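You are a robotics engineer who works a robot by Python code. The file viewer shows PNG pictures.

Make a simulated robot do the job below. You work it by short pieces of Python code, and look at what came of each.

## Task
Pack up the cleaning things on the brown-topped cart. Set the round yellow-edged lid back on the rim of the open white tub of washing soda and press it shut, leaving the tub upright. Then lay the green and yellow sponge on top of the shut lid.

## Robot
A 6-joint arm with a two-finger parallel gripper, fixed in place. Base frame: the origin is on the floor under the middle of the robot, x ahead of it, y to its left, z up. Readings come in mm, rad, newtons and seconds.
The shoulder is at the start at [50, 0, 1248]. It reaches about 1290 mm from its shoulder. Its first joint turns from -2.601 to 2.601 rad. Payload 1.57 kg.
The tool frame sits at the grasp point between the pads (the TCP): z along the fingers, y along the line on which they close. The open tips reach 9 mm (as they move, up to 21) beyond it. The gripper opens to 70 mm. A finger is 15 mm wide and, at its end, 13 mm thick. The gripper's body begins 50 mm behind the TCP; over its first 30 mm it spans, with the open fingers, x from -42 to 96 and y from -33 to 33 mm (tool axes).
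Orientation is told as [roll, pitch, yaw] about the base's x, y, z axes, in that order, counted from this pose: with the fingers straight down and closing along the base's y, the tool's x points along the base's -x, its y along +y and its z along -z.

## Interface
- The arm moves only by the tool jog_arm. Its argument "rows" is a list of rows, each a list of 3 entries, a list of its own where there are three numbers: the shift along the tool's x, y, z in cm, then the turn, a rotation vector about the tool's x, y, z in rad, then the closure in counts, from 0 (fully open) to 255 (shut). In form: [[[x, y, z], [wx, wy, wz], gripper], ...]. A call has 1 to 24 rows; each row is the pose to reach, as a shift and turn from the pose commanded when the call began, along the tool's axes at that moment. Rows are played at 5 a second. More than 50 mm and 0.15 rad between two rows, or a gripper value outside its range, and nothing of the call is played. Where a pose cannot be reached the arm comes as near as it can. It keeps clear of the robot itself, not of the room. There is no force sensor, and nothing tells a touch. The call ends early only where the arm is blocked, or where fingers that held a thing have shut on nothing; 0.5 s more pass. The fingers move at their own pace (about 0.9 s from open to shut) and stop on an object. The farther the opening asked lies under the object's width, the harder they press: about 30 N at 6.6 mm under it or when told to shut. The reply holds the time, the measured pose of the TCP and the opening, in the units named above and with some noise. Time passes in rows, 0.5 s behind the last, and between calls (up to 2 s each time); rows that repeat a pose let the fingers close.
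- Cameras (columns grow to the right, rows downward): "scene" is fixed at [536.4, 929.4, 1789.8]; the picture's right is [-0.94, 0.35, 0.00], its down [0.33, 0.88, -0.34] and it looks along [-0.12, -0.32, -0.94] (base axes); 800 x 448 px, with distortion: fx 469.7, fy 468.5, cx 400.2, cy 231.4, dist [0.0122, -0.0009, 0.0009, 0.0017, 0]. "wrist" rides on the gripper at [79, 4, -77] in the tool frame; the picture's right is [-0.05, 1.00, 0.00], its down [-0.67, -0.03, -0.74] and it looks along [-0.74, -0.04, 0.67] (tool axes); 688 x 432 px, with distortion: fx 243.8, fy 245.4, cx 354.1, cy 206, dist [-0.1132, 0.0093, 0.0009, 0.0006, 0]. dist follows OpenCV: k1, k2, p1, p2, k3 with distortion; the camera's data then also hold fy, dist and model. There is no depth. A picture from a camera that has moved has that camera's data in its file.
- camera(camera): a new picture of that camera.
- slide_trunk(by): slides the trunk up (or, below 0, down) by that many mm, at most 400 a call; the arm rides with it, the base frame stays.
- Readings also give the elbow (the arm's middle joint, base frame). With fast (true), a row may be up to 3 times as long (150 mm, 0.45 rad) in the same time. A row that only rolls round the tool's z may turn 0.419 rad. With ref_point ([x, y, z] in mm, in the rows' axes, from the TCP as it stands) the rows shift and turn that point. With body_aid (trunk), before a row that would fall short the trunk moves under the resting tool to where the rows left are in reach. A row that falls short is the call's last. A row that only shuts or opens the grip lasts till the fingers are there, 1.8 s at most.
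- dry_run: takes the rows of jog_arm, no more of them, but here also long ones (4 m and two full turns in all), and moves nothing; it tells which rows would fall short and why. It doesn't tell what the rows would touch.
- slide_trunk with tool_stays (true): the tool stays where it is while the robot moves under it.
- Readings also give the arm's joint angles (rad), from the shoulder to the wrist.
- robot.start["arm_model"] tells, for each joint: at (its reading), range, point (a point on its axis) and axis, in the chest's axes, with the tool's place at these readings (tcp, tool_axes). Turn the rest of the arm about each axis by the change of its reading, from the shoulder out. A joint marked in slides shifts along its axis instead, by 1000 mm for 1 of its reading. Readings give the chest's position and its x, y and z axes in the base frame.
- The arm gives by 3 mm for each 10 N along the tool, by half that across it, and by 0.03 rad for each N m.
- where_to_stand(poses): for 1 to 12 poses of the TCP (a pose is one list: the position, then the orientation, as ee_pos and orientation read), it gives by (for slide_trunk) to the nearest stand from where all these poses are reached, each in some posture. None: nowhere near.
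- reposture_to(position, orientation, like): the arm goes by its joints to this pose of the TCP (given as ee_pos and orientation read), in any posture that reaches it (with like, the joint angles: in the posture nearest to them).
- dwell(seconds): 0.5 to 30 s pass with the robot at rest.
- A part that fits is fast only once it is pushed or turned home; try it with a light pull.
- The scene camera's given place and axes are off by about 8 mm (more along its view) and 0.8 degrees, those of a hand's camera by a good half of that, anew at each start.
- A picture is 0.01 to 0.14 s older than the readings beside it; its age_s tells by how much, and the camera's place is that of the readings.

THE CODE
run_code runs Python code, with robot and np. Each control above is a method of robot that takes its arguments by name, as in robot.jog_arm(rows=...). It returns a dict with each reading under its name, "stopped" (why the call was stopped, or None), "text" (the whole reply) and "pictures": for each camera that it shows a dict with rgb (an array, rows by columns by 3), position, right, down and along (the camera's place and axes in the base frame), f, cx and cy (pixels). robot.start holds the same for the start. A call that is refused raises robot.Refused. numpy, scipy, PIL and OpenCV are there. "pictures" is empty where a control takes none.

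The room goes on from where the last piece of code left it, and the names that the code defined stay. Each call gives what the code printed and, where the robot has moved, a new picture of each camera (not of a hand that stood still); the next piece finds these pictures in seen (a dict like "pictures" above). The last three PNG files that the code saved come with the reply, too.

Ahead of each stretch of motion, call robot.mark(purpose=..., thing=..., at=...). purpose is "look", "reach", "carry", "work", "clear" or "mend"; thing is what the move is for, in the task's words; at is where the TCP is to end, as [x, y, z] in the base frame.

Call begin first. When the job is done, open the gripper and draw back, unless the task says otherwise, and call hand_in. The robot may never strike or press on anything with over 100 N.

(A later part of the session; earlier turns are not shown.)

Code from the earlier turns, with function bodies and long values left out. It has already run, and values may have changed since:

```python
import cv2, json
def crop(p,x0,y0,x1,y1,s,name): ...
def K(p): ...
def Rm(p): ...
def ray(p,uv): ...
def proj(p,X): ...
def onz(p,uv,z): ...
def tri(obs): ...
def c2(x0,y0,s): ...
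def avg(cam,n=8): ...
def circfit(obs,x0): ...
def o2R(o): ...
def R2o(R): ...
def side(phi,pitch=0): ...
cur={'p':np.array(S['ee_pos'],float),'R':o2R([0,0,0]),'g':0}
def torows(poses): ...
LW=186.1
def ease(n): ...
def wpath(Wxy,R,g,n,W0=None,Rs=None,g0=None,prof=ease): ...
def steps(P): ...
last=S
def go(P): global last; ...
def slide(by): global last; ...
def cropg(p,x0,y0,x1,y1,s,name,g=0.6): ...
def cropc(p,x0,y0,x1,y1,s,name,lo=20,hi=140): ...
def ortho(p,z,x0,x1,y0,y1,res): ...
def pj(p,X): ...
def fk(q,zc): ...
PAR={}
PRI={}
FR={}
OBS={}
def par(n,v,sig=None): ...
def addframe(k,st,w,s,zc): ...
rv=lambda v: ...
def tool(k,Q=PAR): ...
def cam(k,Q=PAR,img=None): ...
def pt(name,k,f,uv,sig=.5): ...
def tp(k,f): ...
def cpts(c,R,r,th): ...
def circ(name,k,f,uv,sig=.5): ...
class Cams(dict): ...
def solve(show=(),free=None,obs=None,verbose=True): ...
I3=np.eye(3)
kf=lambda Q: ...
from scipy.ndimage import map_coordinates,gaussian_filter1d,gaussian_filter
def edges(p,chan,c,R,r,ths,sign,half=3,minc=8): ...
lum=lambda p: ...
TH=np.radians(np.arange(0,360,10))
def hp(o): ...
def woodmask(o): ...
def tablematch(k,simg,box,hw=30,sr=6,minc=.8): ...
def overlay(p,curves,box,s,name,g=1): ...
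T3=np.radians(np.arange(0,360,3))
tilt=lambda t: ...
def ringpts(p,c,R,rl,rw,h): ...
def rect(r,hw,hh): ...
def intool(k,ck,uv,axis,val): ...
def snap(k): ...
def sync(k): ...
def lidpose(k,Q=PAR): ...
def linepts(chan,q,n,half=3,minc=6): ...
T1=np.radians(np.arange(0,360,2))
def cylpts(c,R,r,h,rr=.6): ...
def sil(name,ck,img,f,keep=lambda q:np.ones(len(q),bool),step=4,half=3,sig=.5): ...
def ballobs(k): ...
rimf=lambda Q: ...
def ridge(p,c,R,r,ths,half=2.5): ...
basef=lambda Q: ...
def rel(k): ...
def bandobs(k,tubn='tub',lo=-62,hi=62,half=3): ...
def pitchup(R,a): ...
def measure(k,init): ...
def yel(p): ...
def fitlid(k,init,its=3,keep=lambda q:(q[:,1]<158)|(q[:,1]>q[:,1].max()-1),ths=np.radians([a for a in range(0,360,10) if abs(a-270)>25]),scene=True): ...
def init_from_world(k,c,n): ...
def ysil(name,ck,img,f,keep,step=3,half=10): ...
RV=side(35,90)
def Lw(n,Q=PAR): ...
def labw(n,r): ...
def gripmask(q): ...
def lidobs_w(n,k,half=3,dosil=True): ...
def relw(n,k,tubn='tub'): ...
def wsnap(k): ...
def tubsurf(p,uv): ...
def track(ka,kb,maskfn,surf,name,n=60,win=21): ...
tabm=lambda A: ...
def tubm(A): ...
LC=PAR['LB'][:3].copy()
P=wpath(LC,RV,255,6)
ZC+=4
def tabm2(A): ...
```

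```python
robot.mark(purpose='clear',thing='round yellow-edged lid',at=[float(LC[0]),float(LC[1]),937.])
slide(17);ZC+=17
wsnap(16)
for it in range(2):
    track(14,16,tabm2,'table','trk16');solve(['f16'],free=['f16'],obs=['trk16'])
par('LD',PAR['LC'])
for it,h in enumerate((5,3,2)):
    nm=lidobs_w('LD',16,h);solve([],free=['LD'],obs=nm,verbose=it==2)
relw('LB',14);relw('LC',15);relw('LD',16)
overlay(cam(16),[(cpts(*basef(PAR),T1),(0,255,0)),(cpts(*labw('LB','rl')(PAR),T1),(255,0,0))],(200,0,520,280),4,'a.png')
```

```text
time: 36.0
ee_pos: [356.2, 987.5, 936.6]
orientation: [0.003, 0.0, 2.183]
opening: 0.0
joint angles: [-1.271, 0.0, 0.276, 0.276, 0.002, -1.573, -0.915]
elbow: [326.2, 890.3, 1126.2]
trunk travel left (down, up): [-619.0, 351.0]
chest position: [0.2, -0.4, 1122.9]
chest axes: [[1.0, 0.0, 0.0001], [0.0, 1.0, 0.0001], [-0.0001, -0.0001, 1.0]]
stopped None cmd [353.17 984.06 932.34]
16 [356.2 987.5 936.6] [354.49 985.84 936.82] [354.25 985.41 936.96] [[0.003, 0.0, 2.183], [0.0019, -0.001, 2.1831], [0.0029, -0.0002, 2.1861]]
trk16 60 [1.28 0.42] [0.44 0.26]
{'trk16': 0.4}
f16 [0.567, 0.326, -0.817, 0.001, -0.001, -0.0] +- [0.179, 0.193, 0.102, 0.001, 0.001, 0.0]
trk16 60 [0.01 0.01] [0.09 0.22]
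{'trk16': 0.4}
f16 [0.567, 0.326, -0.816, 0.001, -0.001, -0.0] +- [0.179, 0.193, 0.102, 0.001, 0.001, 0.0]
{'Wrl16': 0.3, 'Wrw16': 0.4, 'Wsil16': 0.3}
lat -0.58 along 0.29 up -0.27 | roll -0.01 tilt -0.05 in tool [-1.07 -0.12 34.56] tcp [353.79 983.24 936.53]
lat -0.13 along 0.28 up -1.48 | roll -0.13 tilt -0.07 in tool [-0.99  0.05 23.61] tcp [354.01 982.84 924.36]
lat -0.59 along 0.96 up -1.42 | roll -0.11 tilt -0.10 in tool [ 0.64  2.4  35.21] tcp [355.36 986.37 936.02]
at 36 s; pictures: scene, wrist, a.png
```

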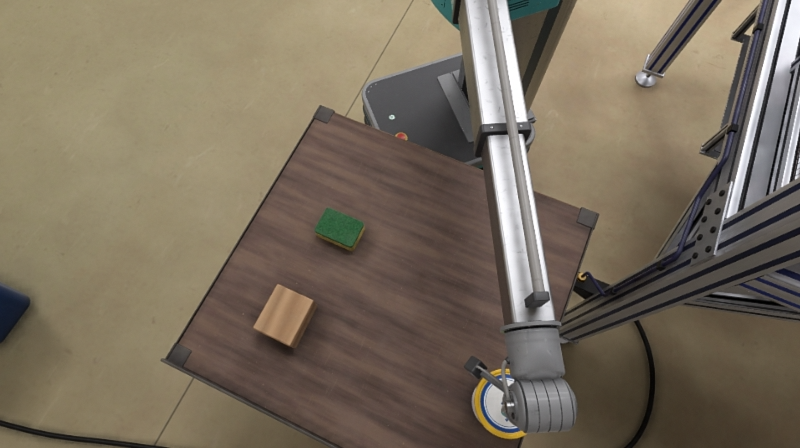

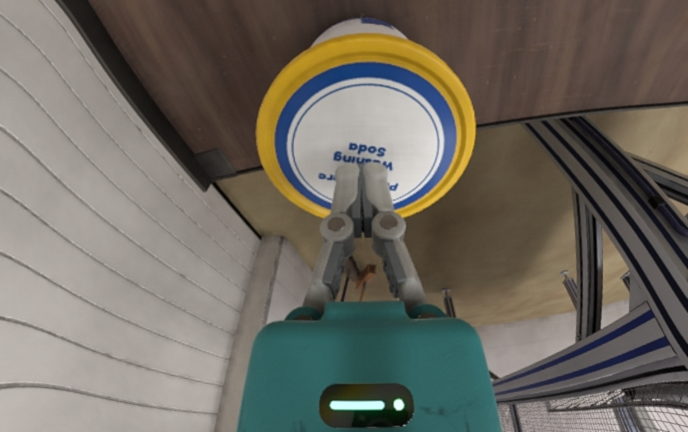

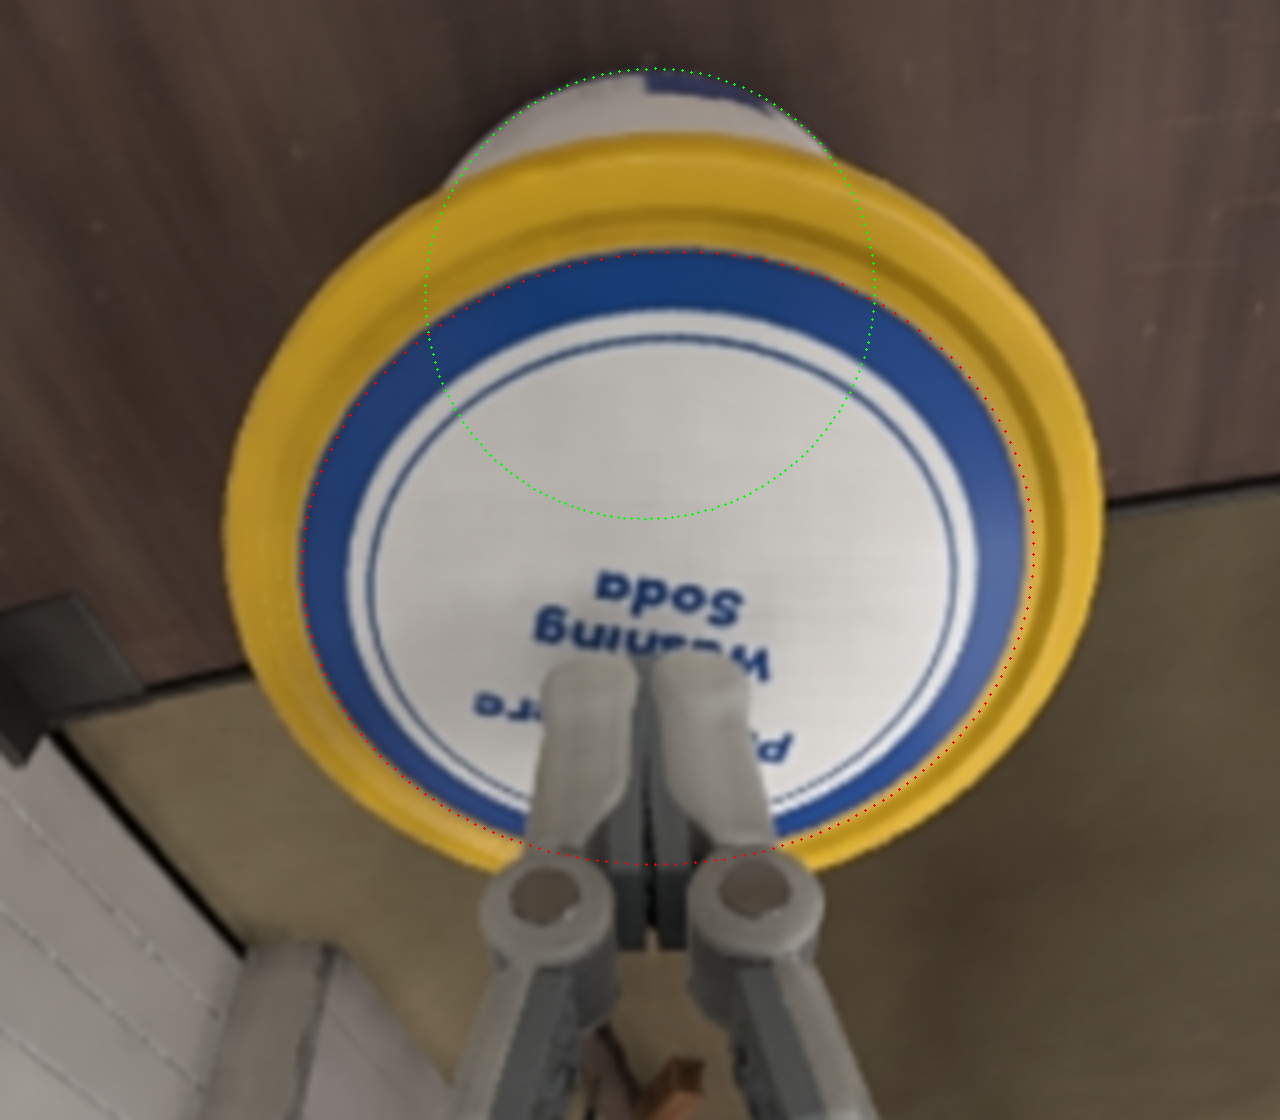

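```python
for k,n in((13,'LB'),(14,'LB'),(15,'LC'),(16,'LD')):
    p=cam(k);d=p['position']-PAR['tub'];a0=np.arctan2(d[1],d[0]);par('tb%d'%k,PAR['tub'][:2])
    f=lambda Q,k=k:(np.r_[Q['tb%d'%k],Q['zb']],I3,Q['rb'][0])
    e=edges(p,lum(p),*f(PAR),a0+np.radians(np.r_[np.arange(-64,-30,2),np.arange(36,66,2)]),-1,3,4)
    circ('tmp',k,f,e);solve([],free=['tb%d'%k],obs=['tmp'],verbose=False)
    print(k,len(e),'tub foot',PAR['tb%d'%k],'lid',PAR[n][:3],'lid-foot',PAR[n][:2]-PAR['tb%d'%k]);PAR.pop('tb%d'%k)
OBS.pop('tmp')
# careful refit of the hooked lid (frames 6,7,8) from the near arcs of both skirt edges, by colour
def yb(p): im=p['rgbf'];return (im[...,0]+im[...,1])/2-im[...,2]
for k in (6,7,8):
    y=yb(FR[k]['w']);B=FR[k]['w']['rgbf'][...,2];lu=lum(FR[k]['w']);top=[];bot=[]
    for row in list(range(19,156,3))+[196,199,202,205,208]:
        xs=np.arange(338,385,.1);v=map_coordinates(y,[np.full_like(xs,row),xs],order=3);m=v>v.max()/2;l,r=xs[m][0],xs[m][-1]
        gb=gaussian_filter1d(map_coordinates(B,[np.full_like(xs,row),xs],order=3),4,order=1);gl=gaussian_filter1d(map_coordinates(lu,[np.full_like(xs,row),xs],order=3),4,order=1)
        top.append((l,row));w=abs(xs-r)<2
        bot.append((xs[w][gl[w].argmin()] if gl[w].min()*10<-25 else r,row))
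    def fe(Q,s,k=k):
        c,R=lidpose(k,Q);return c+s*R[:,2]*Q['hh'][0]/2,R,Q['Ro'][0]-.4*(s>0)
    def res(Q,C,k=k,top=np.array(top),bot=np.array(bot)):
        out=[]
        for s,e in((1,top),(-1,bot)):
            q=pj(C[k],cpts(*fe(Q,s),np.radians(np.arange(-132,10,1.))))[::-1];out.append((np.interp(e[:,1],q[:,1],q[:,0])-e[:,0])/.3)
        return np.concatenate(out)
    par('hh',9);OBS['tmp']=res
    solve(['hh','lh%d'%k],free=['lh%d'%k,'hh'],obs=['tmp','lrl%d'%k,'lrw%d'%k]);rel(k)
OBS.pop('tmp');PAR.pop('hh')
```

```text
13 32 tub foot [353.29 984.64] lid [353.17 984.06 901.97] lid-foot [-0.12 -0.57]
14 29 tub foot [354.24 982.67] lid [353.17 984.06 901.97] lid-foot [-1.07  1.39]
15 30 tub foot [354.11 982.73] lid [353.42 983.69 900.75] lid-foot [-0.69  0.96]
16 28 tub foot [354.39 983.21] lid [353.72 984.45 900.81] lid-foot [-0.68  1.25]
{'tmp': 0.4, 'lrl6': 0.3, 'lrw6': 0.1}
hh [8.727] +- [0.03]
lh6 [1.655, 1.101, 69.601, -0.018, 0.003] +- [0.128, 0.105, 0.154, 0.002, 0.001]
lat 3.42 along 1.97 up 51.93 | roll 0.2 tilt 9.1 | lowest skirt 38.6 finger gap 44.4
{'tmp': 0.9, 'lrl7': 0.3, 'lrw7': 0.2}
hh [8.863] +- [0.031]
lh7 [1.832, 1.03, 69.357, -0.016, 0.006] +- [0.135, 0.121, 0.162, 0.002, 0.001]
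lat -0.31 along 3.28 up 11.08 | roll 1.1 tilt 8.8 | lowest skirt -2.0 finger gap 3.3
{'tmp': 0.4, 'lrl8': 0.3, 'lrw8': 0.1}
hh [8.923] +- [0.03]
lh8 [1.503, 4.379, 69.716, -0.041, 0.0] +- [0.133, 0.107, 0.162, 0.002, 0.001]
lat 0.70 along 0.97 up 8.33 | roll 0.7 tilt 10.4 | lowest skirt -6.3 finger gap 4.1
at 36 s; pictures: none, as the robot has not moved
```

```python
def rrect(v,z,rr=5,n=12):
    cx,cy,an,L,W=v;u=np.array([np.cos(an),np.sin(an),0]);w=np.array([-u[1],u[0],0]);c=np.array([cx,cy,z]);s=np.linspace(-1,1,n)[:,None]
    pts=[c+u*(L/2-8)*s+w*W/2,c+u*(L/2-8)*s-w*W/2,c+w*(W/2-8)*s+u*L/2,c+w*(W/2-8)*s-u*L/2]
    return np.vstack(pts),np.repeat([w,-w,u,-u],n,0),np.repeat([u,u,w,w],n,0)
cs4=np.array([PAR['sp%d'%i] for i in range(4)]);print(cs4,PAR['spz'],PAR['tz'])
par('SP',[*cs4.mean(0),np.radians(-45),92,62])
def spobs(ck,img=None,half=3):
    p=cam(ck,img=img);X,N,T=rrect(PAR['SP'],PAR['spz'][0]);q=pj(p,X);t=pj(p,X+T)-q;t/=np.linalg.norm(t,axis=1,keepdims=True);n=np.c_[t[:,1],-t[:,0]];n*=np.sign((n*(pj(p,X+N)-q)).sum(1))[:,None]
    g=p['rgbf'][...,1]-p['rgbf'][...,0];s=np.arange(-half-2,half+2.01,.1);L=q[:,None]+n[:,None]*s[None,:,None]
    G=-gaussian_filter1d(map_coordinates(g,[L[...,1],L[...,0]],order=3),6,order=1,axis=1,mode='nearest')*10;j=G.argmax(1);m=(j>20)&(j<len(s)-21)&(G.max(1)>3);uv=L[np.arange(len(j)),j]
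    OBS['SP%s'%ck]=lambda Q,C:((pj(C[ck],rrect(Q['SP'],Q['spz'][0])[0])-uv)*n).sum(1)[m]/.6
for it in range(2):
    spobs('s');spobs(0);solve(['SP','spz'],free=['SP','spz'],obs=['SPs','SP0'])
sp=PAR['SP'];phi=np.degrees(sp[2])+90;print(phi)
sync(16);RS=side(phi,90)
P=wpath(sp[:2],RS,0,16);P=[(p,R,max(0,255-60*(i+1))) for i,(p,R,g) in enumerate(P)]
print(steps(P),robot.dry_run(rows=torows(P))['text'])
```

```text
[[538.31 476.07]
 [473.63 541.62]
 [517.4  586.02]
 [586.06 519.83]] [824.69] [795.27]
{'SPs': 0.3, 'SP0': 0.3}
SP [529.615, 530.723, -0.784, 95.022, 65.472] +- [0.263, 0.193, 0.006, 0.372, 0.383]
spz [825.056] +- [0.376]
{'SPs': 0.3, 'SP0': 0.3}
SP [529.635, 530.742, -0.784, 94.935, 65.431] +- [0.262, 0.193, 0.006, 0.373, 0.382]
spz [825.064] +- [0.376]
45.07567868820148
(np.float64(45.494741783514066), 0.01618337735128728) every row is in reach
at 36 s; pictures: scene, wrist
```

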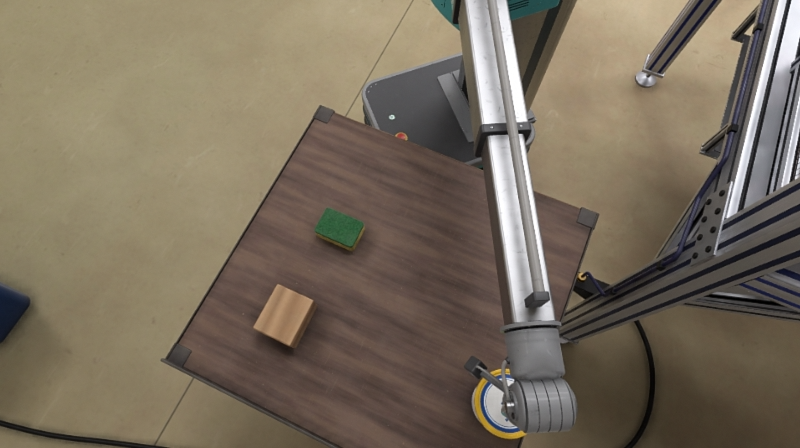

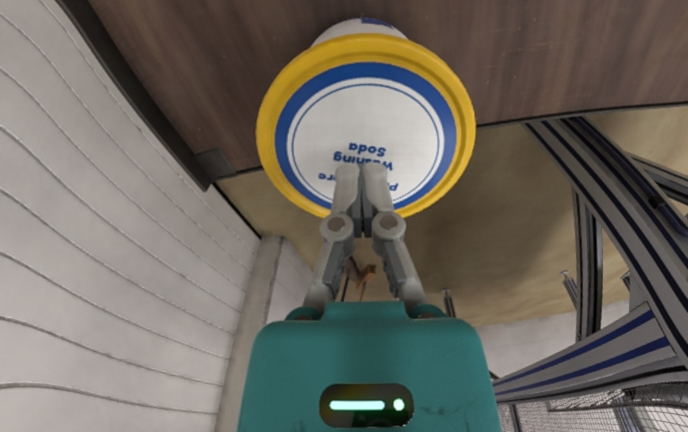

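```python
robot.mark(purpose='reach',thing='green and yellow sponge',at=[float(sp[0]),float(sp[1]),812.])
go(P);wsnap(17)
def spfit(k):
    old=PAR['SP'].copy()
    for h in (5,3):
        spobs2(k,h);solve([],free=['SP'],obs=['SP%s'%k],verbose=False)
    v=PAR['SP'].copy();t,R=tool(k);e=RS.T@(np.r_[v[:2],PAR['spz'][0]]-t)
    print('sponge',v,'deg',np.degrees(v[2]),'rel',e,'tool yaw',np.degrees(np.arctan2(R[1,0],R[0,0])),'tcp',t,'zaxis',RS.T@R[:,2]*100)
    overlay(cam(k),[(rrect(v,PAR['spz'][0])[0],(255,0,0))],(220,0,520,300),4,'a.png');return e
def spobs2(ck,half=3):
    p=cam(ck);X,N,T=rrect(PAR['SP'],PAR['spz'][0]);q=pj(p,X);t=pj(p,X+T)-q;t/=np.linalg.norm(t,axis=1,keepdims=True);n=np.c_[t[:,1],-t[:,0]];n*=np.sign((n*(pj(p,X+N)-q)).sum(1))[:,None]
    g=p['rgbf'][...,1]-p['rgbf'][...,0];s=np.arange(-half-2,half+2.01,.1);L=q[:,None]+n[:,None]*s[None,:,None]
    G=-gaussian_filter1d(map_coordinates(g,[L[...,1],L[...,0]],order=3),6,order=1,axis=1,mode='nearest')*10;j=G.argmax(1);uv=L[np.arange(len(j)),j]
    m=(j>20)&(j<len(s)-21)&(G.max(1)>3)&(uv[:,1]>4)&~((uv[:,1]>168)&(abs(uv[:,0]-363)>64))
    OBS['SP%s'%ck]=lambda Q,C:((pj(C[ck],rrect(Q['SP'],Q['spz'][0])[0])-uv)*n).sum(1)[m]/.6
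e=spfit(17)
```

```text
time: 37.7
ee_pos: [406.5, 851.7, 937.8]
orientation: [0.001, -0.005, 2.232]
opening: 69.5
joint angles: [-1.175, 0.0, 0.222, 0.222, 0.003, -1.569, -1.058]
elbow: [368.5, 759.4, 1124.8]
out of reach, approached as far as the arm can: row 6 (row 6: the arm can't take that pose from this posture; short by 11.0 mm and 0.0 rad)
joints allow a turn about the tool's z of: [4.014, -1.92]
trunk travel left (down, up): [-619.0, 351.0]
chest position: [0.0, -1.4, 1123.6]
chest axes: [[1.0, 0.0, 0.0], [0.0, 1.0, -0.0001], [0.0, 0.0001, 1.0]]
stopped None cmd [529.63 530.74 936.02] [-0.0, 0.0, 2.358]
17 [406.5 851.7 937.8] [404.71 853.06 937.67] [405.8  852.82 936.94] [[0.001, -0.005, 2.232], [0.0013, -0.0057, 2.232], [-0.0002, -0.0035, 2.2331]]
code43:11: RuntimeWarning: invalid value encountered in divide
  p=cam(ck);X,N,T=rrect(PAR['SP'],PAR['spz'][0]);q=pj(p,X);t=pj(p,X+T)-q;t/=np.linalg.norm(t,axis=1,keepdims=True);n=np.c_[t[:,1],-t[:,0]];n*=np.sign((n*(pj(p,X+N)-q)).sum(1))[:,None]
sponge [529.63 530.74  -0.78  94.94  65.43] deg -44.92432131179852 rel [315.03 140.37 112.27] tool yaw -52.094940331545175 tcp [405.7  852.6  937.34] zaxis [ -0.48   0.01 100.  ]
at 38 s; pictures: scene, wrist, a.png
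```

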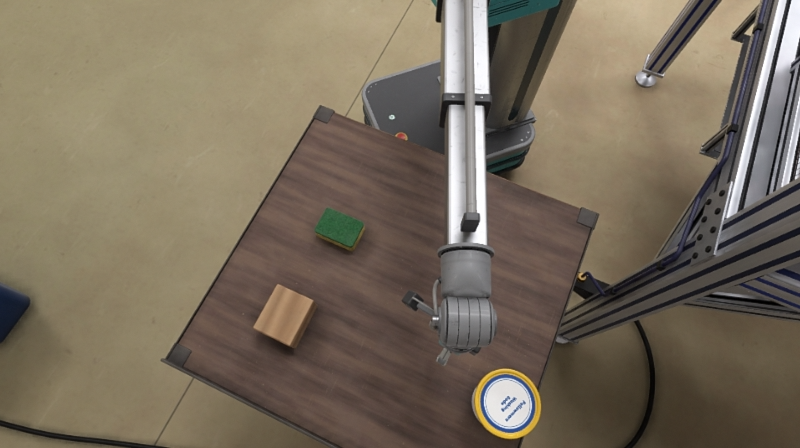

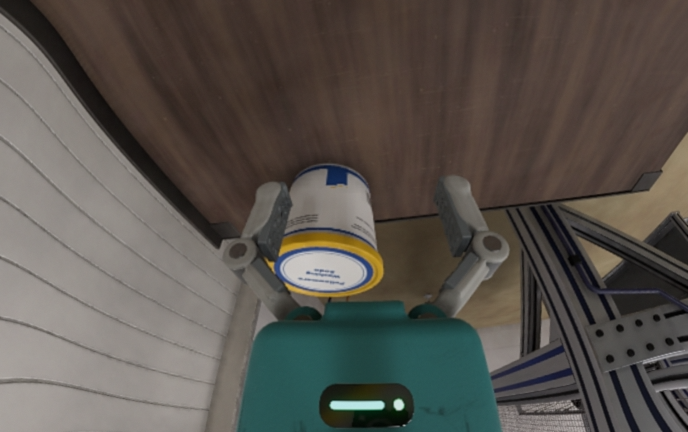

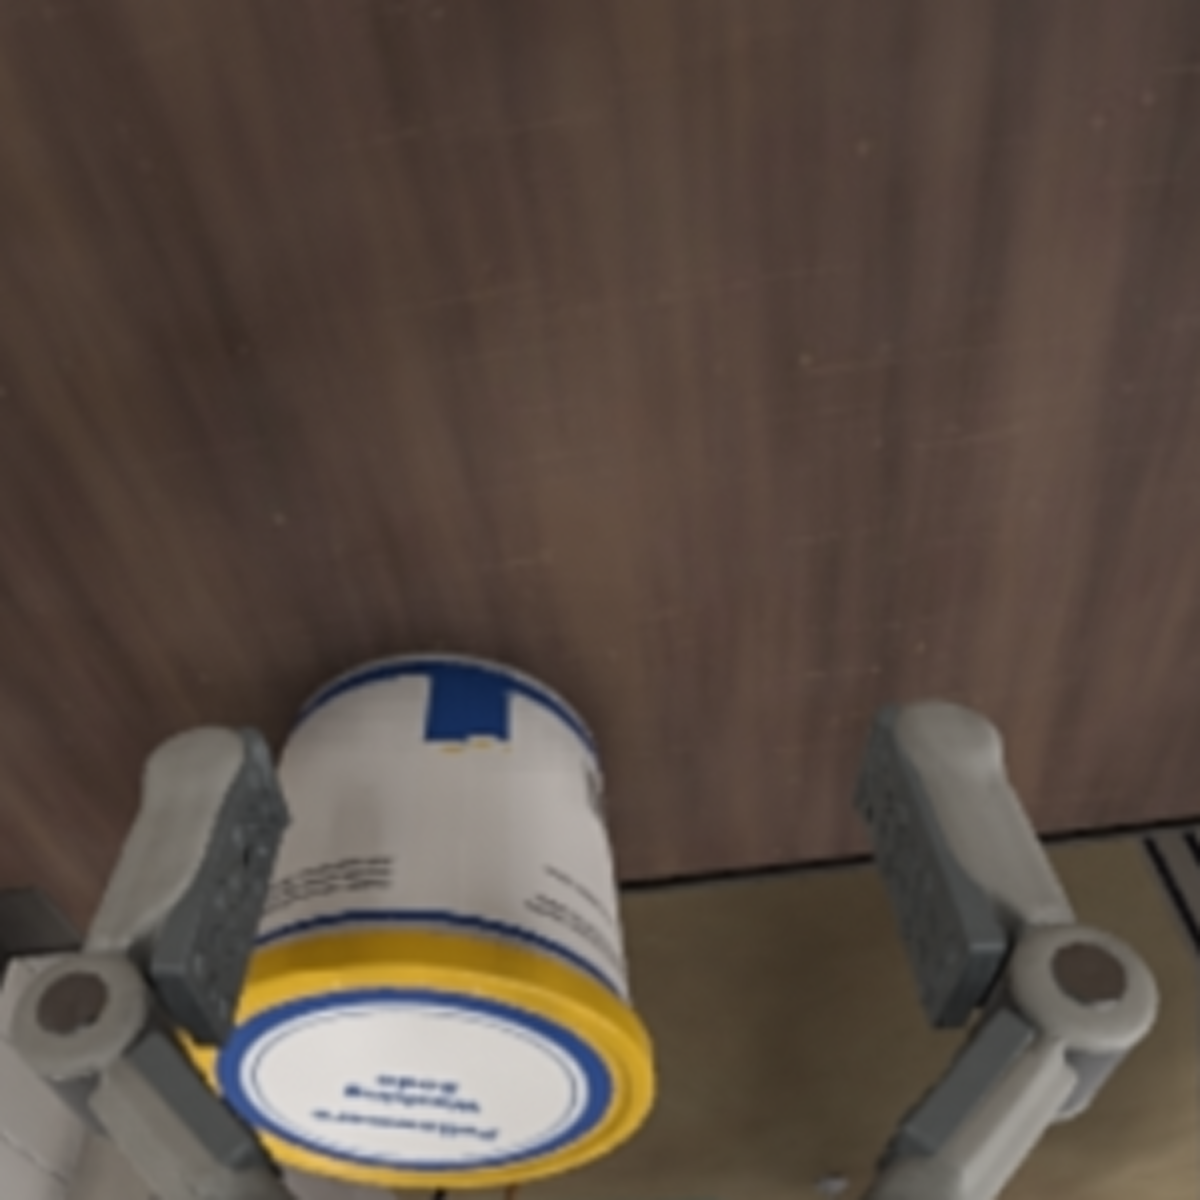

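```python
OBS.pop('SP17')
def trap(n,r=3):
    v=np.minimum(1,np.minimum(np.arange(1,n+1)-.4,np.arange(n,0,-1)-.6)/r);return np.cumsum(v)/v.sum()
sync(17);cur['g']=0
P=wpath(sp[:2],RS,0,16,prof=trap);print(steps(P))
robot.mark(purpose='reach',thing='green and yellow sponge',at=[float(sp[0]),float(sp[1]),812.])
r=go(P)
if 'out of reach' not in r['text'] and r['stopped'] is None:
    slide(-88);ZC-=88
    wsnap(18);e=spfit(18)
```

```text
(np.float64(26.531385992227413), 0.009633888401754317)
time: 38.8
ee_pos: [425.1, 804.7, 938.2]
orientation: [0.002, -0.006, 2.253]
opening: 69.5
joint angles: [-1.133, 0.0, 0.204, 0.204, 0.005, -1.569, -1.121]
elbow: [385.7, 713.7, 1122.8]
out of reach, approached as far as the arm can: row 4 (row 4: the arm can't take that pose from this posture; short by 18.0 mm and 0.0 rad)
joints allow a turn about the tool's z of: [4.014, -1.745]
trunk travel left (down, up): [-619.0, 351.0]
chest position: [-0.1, -1.3, 1123.6]
chest axes: [[1.0, 0.0, 0.0001], [0.0, 1.0, -0.0001], [-0.0001, 0.0001, 1.0]]
stopped None cmd [529.63 530.74 937.34] [0.0, 0.0, 2.358]
at 39 s; pictures: scene, wrist
```

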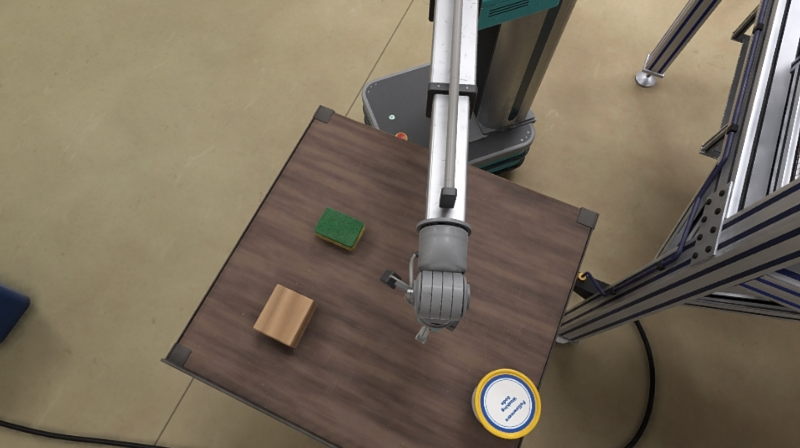

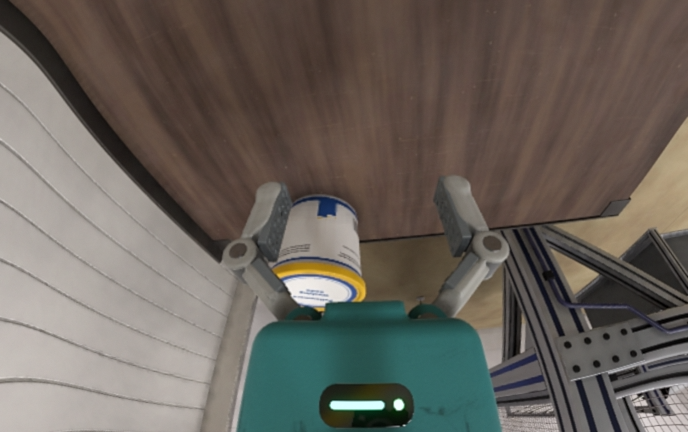

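```python
wsnap(18);sync(18)
P=wpath(sp[:2],RS,0,12,prof=trap);rows=torows(P)
print(robot.dry_run(rows=rows)['text'][:200]);print(rows[-1])
ok=lambda rows:'would fall short' not in robot.dry_run(rows=rows)['text']
print('0 shift',[round(z,1) for z in np.arange(-4,4.01,.25) if ok([[[0,0,float(z/10)],[0,0,0],0]])])
x,y,_=rows[-1][0]
print('full shift',[round(z,1) for z in np.arange(-6,6.01,.25) if ok([[[x,y,float(z/10)],[0,0,0],0]])])
```

```text
18 [425.1 804.7 938.2] [424.92 804.67 937.38] [425.71 804.68 936.94] [[0.002, -0.006, 2.253], [0.0002, -0.0033, 2.2534], [0.0005, -0.0053, 2.2541]]
every row is in reach
[[27.832486967145563, 9.192736274751045, -0.12699722231197216], [0.0006344161127826045, 0.004906211534203981, -0.10400822595819763], 0]
0 shift [np.float64(-2.8), np.float64(-2.5), np.float64(-2.2), np.float64(-2.0), np.float64(-1.8), np.float64(-1.5), np.float64(-1.2), np.float64(-1.0), np.float64(-0.8), np.float64(-0.5), np.float64(-0.2), np.float64(0.0), np.float64(0.2), np.float64(0.5), np.float64(0.8), np.float64(1.0), np.float64(1.2), np.float64(1.5), np.float64(1.8), np.float64(2.0), np.float64(2.2), np.float64(2.5), np.float64(2.8), np.float64(3.0)]
full shift [np.float64(-4.2), np.float64(-4.0), np.float64(-3.8), np.float64(-3.5), np.float64(-3.2), np.float64(-3.0), np.float64(-2.8), np.float64(-2.5), np.float64(-2.2), np.float64(-2.0), np.float64(-1.8), np.float64(-1.5), np.float64(-1.2), np.float64(-1.0), np.float64(-0.8), np.float64(-0.5), np.float64(-0.2), np.float64(0.0), np.float64(0.2), np.float64(0.5)]
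at 39 s; pictures: scene, wrist
```

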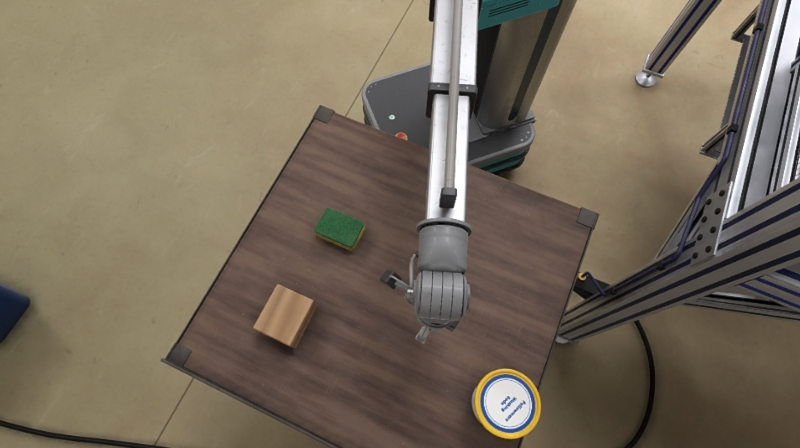

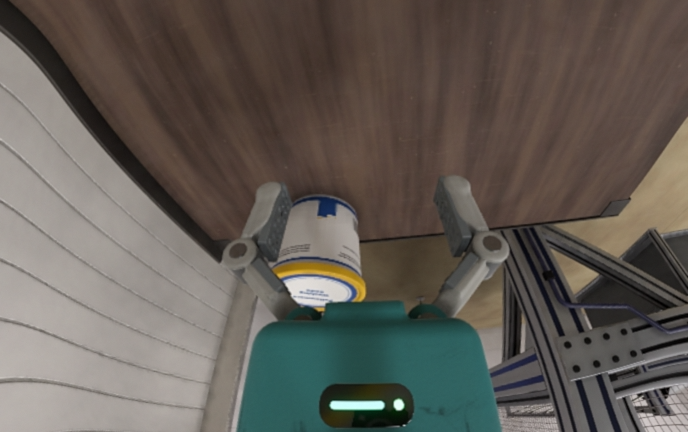

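```python
def repost(xy,z,R):
    global last
    o=[float(x) for x in R2o(R)];j1=-np.arctan2(xy[1],xy[0]-50);s=(np.hypot(xy[1],xy[0]-50)-480)/2
    r=robot.reposture_to(position=[float(xy[0]),float(xy[1]),float(z)],orientation=o,like=[float(v) for v in (j1,0,s,s,0,-1.571,-j1-o[2])]);last=r
    print(r['text'],r['stopped']);cur['p']=np.array([xy[0],xy[1],z],float);cur['R']=R;cur['W']=cur['p']-LW*R[:,2];return r
robot.mark(purpose='reach',thing='green and yellow sponge',at=[float(sp[0]),float(sp[1]),812.])
r=repost(sp[:2],937.1,RS)
wsnap(19);e=spfit(19)
```

```text
Traceback (most recent call last):
  File "code46", line 7, in <module>
    r=repost(sp[:2],937.1,RS)
  File "code46", line 4, in repost
    r=robot.reposture_to(position=[float(xy[0]),float(xy[1]),float(z)],orientation=o,like=[float(v) for v in (j1,0,s,s,0,-1.571,-j1-o[2])]);last=r
Refused: 117.67859698162005 is not a number from -17.4533 to 17.4533
at 39 s; pictures: none, as the robot has not moved
```

```python
def repost(xy,z,R):
    global last
    o=[float(x) for x in R2o(R)];j1=-np.arctan2(xy[1],xy[0]-50);s=(np.hypot(xy[1],xy[0]-50)-480)/2000
    r=robot.reposture_to(position=[float(xy[0]),float(xy[1]),float(z)],orientation=o,like=[float(v) for v in (j1,0,s,s,0,-1.571,-j1-o[2])]);last=r
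    print(r['text'],r['stopped']);cur['p']=np.array([xy[0],xy[1],z],float);cur['R']=R;cur['W']=cur['p']-LW*R[:,2];return r
r=repost(sp[:2],937.1,RS)
wsnap(19);e=spfit(19)
```

```text
time: 40.8
ee_pos: [529.0, 530.5, 937.9]
orientation: [-0.001, 0.001, 2.359]
opening: 69.5
joint angles: [-0.836, 0.0, 0.117, 0.117, 0.0, -1.569, -1.522]
elbow: [465.5, 456.0, 1122.9]
trunk travel left (down, up): [-619.0, 351.0]
chest position: [0.1, -1.4, 1123.6]
chest axes: [[1.0, 0.0, -0.0001], [0.0, 1.0, -0.0001], [0.0001, 0.0001, 1.0]] None
19 [529.  530.5 937.9] [527.93 531.1  937.18] [528.86 529.76 936.91] [[-0.001, 0.001, 2.359], [0.0002, -0.0002, 2.3573], [-0.0019, -0.0001, 2.3581]]
sponge [528.57 530.34  -0.78  95.35  64.69] deg -44.96143609756502 rel [ -0.1    0.02 112.16] tool yaw -44.889206542283866 tcp [528.66 530.28 937.22] zaxis [  0.02  -0.09 100.  ]
at 41 s; pictures: scene, wrist, a.png
```

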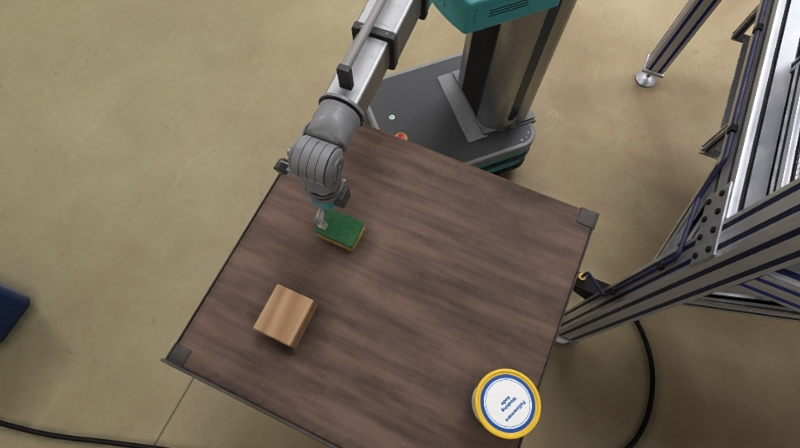

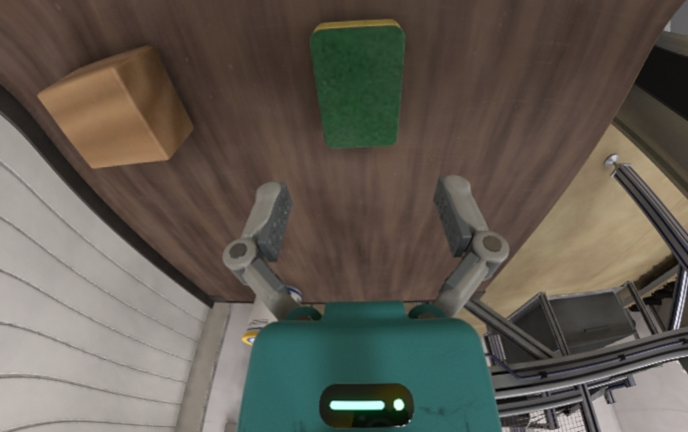

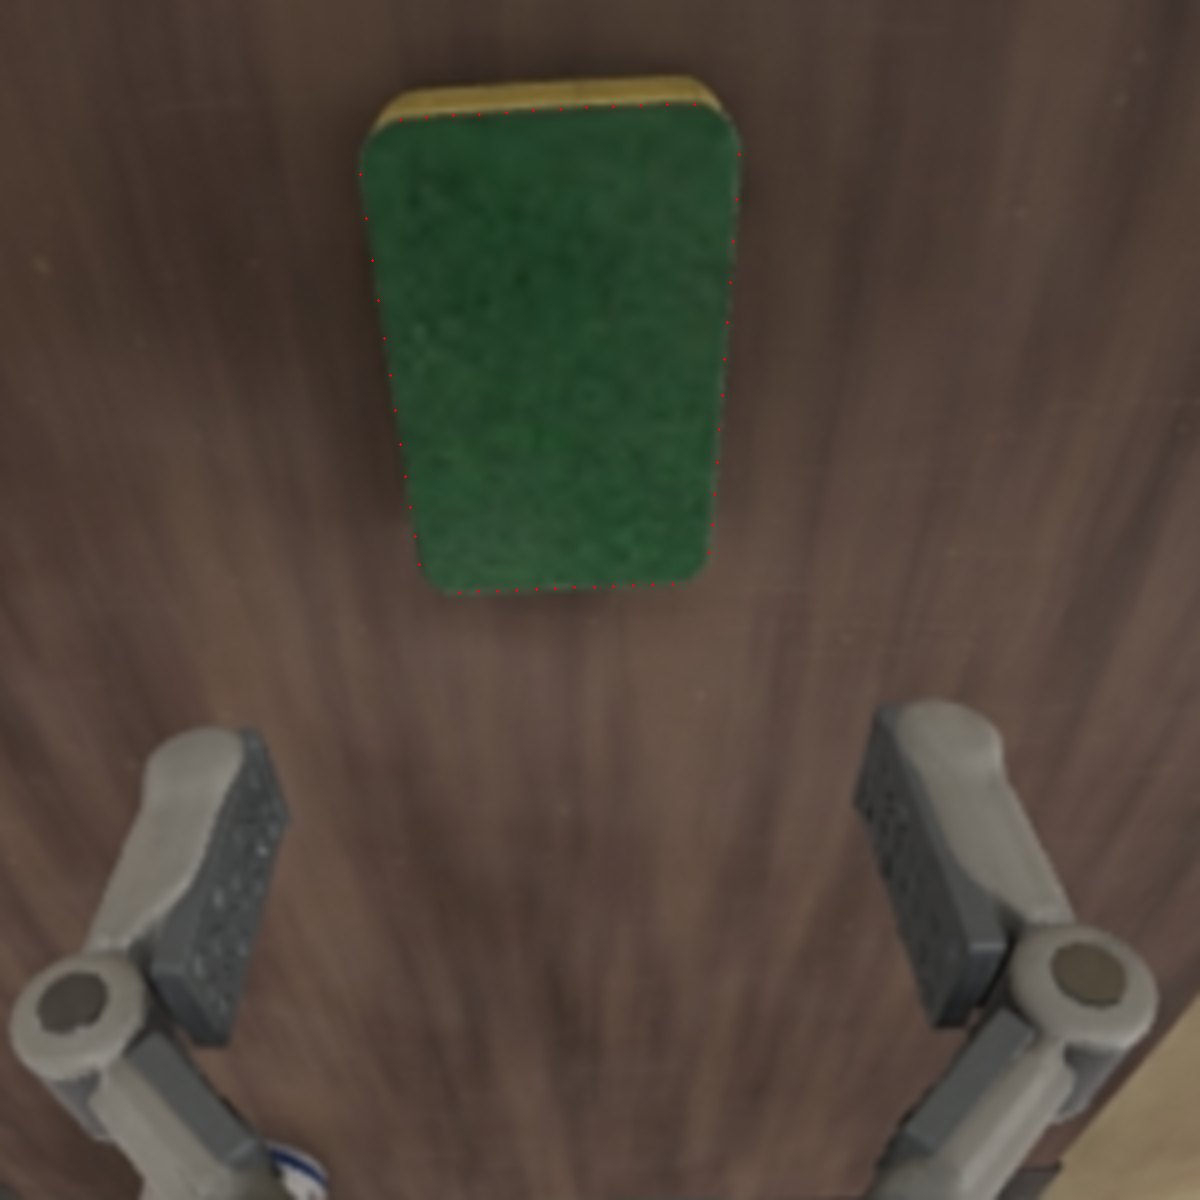

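```python
slide(-124);ZC-=124
wsnap(20);e=spfit(20)
```

```text
time: 42.8
ee_pos: [530.7, 531.1, 814.0]
orientation: [-0.001, 0.001, 2.357]
opening: 69.5
joint angles: [-0.836, 0.0, 0.117, 0.117, 0.0, -1.569, -1.522]
elbow: [462.7, 459.4, 1003.2]
trunk travel left (down, up): [-495.0, 475.0]
chest position: [0.4, 0.8, 999.1]
chest axes: [[1.0, 0.0, -0.0001], [0.0, 1.0, -0.0001], [0.0001, 0.0001, 1.0]]
stopped None cmd [529.63 530.74 813.1 ]
20 [530.7 531.1 814. ] [530.28 531.91 814.15] [528.86 529.76 812.91] [[-0.001, 0.001, 2.357], [0.0003, 0.0009, 2.3578], [-0.0019, -0.0001, 2.3581]]
sponge [526.26 533.61  -0.78  93.68  65.93] deg -44.96977740567524 rel [ -4.52   0.3  -11.57] tool yaw -44.91825479935335 tcp [529.68 530.63 813.49] zaxis [  0.06  -0.08 100.  ]
at 43 s; pictures: scene, wrist, a.png
```

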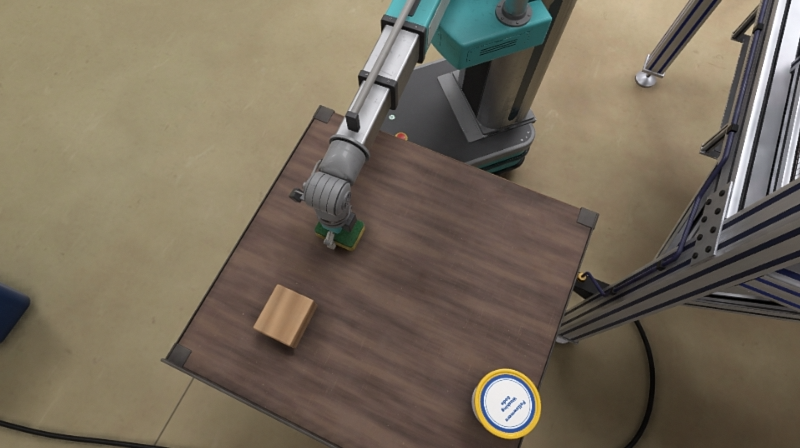

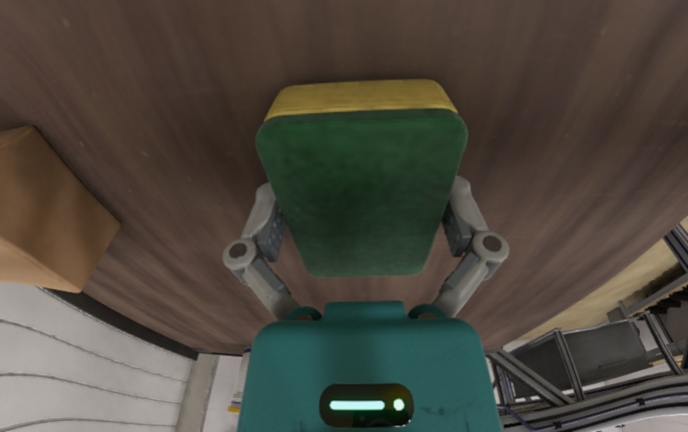

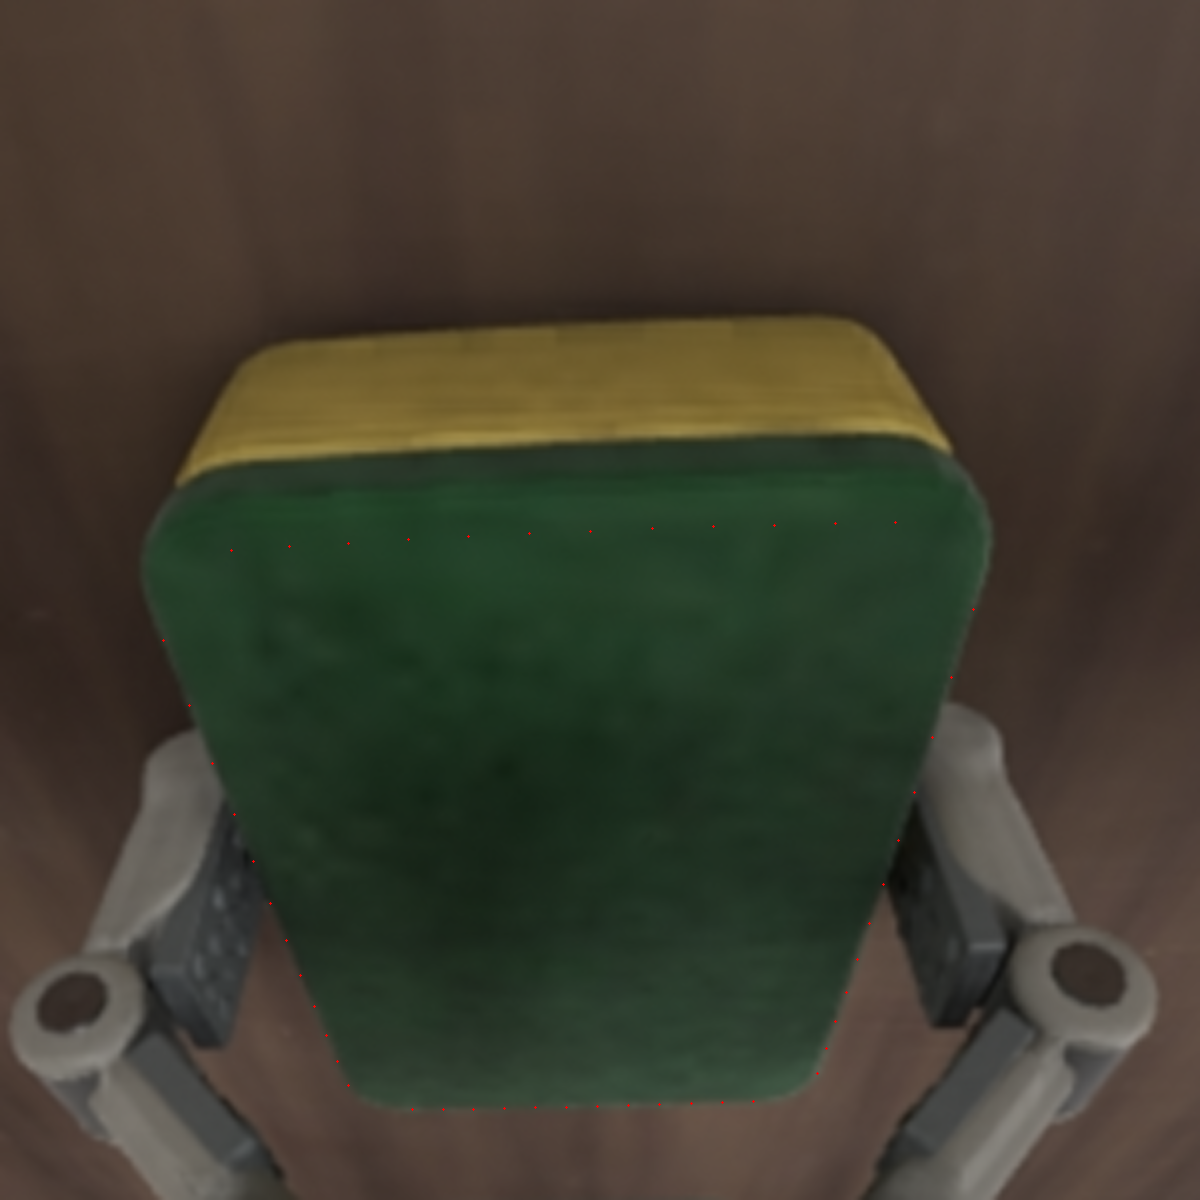

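```python
r=robot.jog_arm(rows=[[[0,0,0],[0,0,0],38]]);print(r['text']);cur['g']=38
if 56<r['opening']<67:
    robot.mark(purpose='carry',thing='green and yellow sponge',at=[353.7,984.4,923.])
    slide(130);ZC+=130
    wsnap(21)
```

```text
time: 43.6
ee_pos: [530.9, 531.2, 814.3]
orientation: [-0.001, 0.003, 2.357]
opening: 58.9
joint angles: [-0.836, 0.0, 0.117, 0.117, -0.002, -1.569, -1.522]
elbow: [461.7, 458.6, 999.9]
joints allow a turn about the tool's z of: [4.538, -1.396]
trunk travel left (down, up): [-495.0, 475.0]
chest position: [0.1, 0.5, 999.2]
chest axes: [[1.0, 0.0, 0.0002], [0.0, 1.0, 0.0002], [-0.0002, -0.0002, 1.0]]
time: 45.6
ee_pos: [529.3, 530.3, 944.2]
orientation: [-0.001, 0.001, 2.357]
opening: 58.4
joint angles: [-0.836, 0.0, 0.117, 0.117, -0.002, -1.569, -1.52]
elbow: [462.0, 458.5, 1131.2]
trunk travel left (down, up): [-625.0, 345.0]
chest position: [-0.3, 0.6, 1128.8]
chest axes: [[1.0, 0.0, -0.0001], [0.0, 1.0, -0.0001], [0.0001, 0.0001, 1.0]]
stopped None cmd [529.63 530.74 943.1 ]
21 [529.3 530.3 944.2] [528.83 530.62 942.97] [529.14 529.51 942.91] [[-0.001, 0.001, 2.357], [-0.0007, 0.0023, 2.3566], [-0.002, 0.0019, 2.3561]]
at 46 s; pictures: scene, wrist
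```

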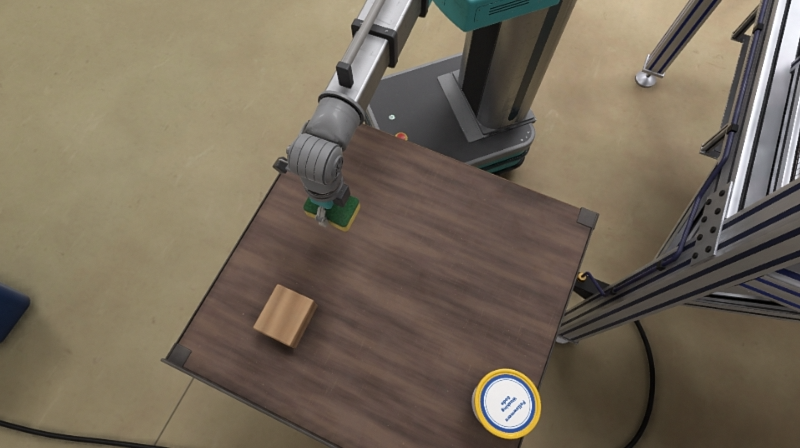

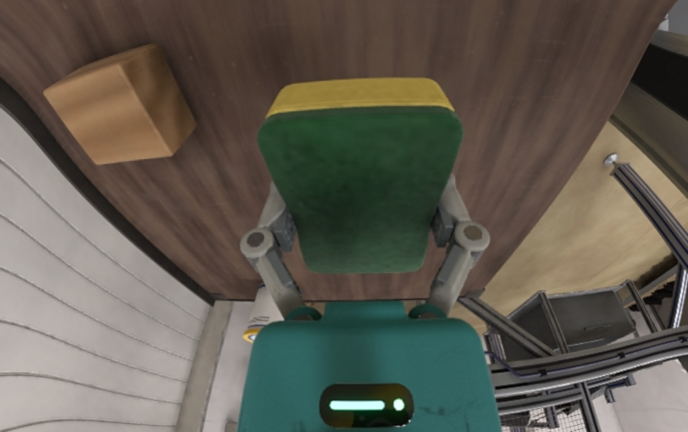

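```python
r=repost([354.7,983.4],943.1,RS)
wsnap(22)
for h in (6,3):
    p=cam(22);e=edges(p,lum(p),*labw('LD','rl')(PAR),TH,1,h)
t,R=tool(22)
overlay(cam(22),[(cpts(*labw('LD','rl')(PAR),T1),(255,0,0)),(cylpts(*Lw('LD'),PAR['Ro'][0],PAR['hl'][0]),(255,0,0))],(200,0,520,300),4,'a.png')
print(R.T@(PAR['LD'][:3]-t))
for k in (20,21,22):
    col=FR[k]['w']['rgbf'][:,355:365].mean(1);gr=gaussian_filter1d(col[:,1]-col[:,0],1,order=1)
    print(k,'green near edge row',90+gr[90:130].argmax(),'far',255+gr[255:295].argmin())
```

```text
time: 48.1
ee_pos: [354.4, 982.3, 942.4]
orientation: [-0.002, 0.004, 2.355]
opening: 58.4
joint angles: [-1.271, 0.0, 0.276, 0.276, -0.003, -1.571, -1.086]
elbow: [323.6, 889.3, 1128.5]
trunk travel left (down, up): [-625.0, 345.0]
chest position: [-0.4, 0.7, 1128.8]
chest axes: [[1.0, 0.0, 0.0], [0.0, 1.0, -0.0002], [0.0, 0.0002, 1.0]] None
22 [354.4 982.3 942.4] [354.38 984.29 943.23] [355.26 985.49 942.96] [[-0.002, 0.004, 2.355], [-0.0015, 0.0036, 2.3556], [-0.0013, 0.0028, 2.3571]]
[-0.97  0.81 42.07]
20 green near edge row 110 far 276
21 green near edge row 107 far 273
22 green near edge row 106 far 273
at 48 s; pictures: scene, wrist, a.png
```

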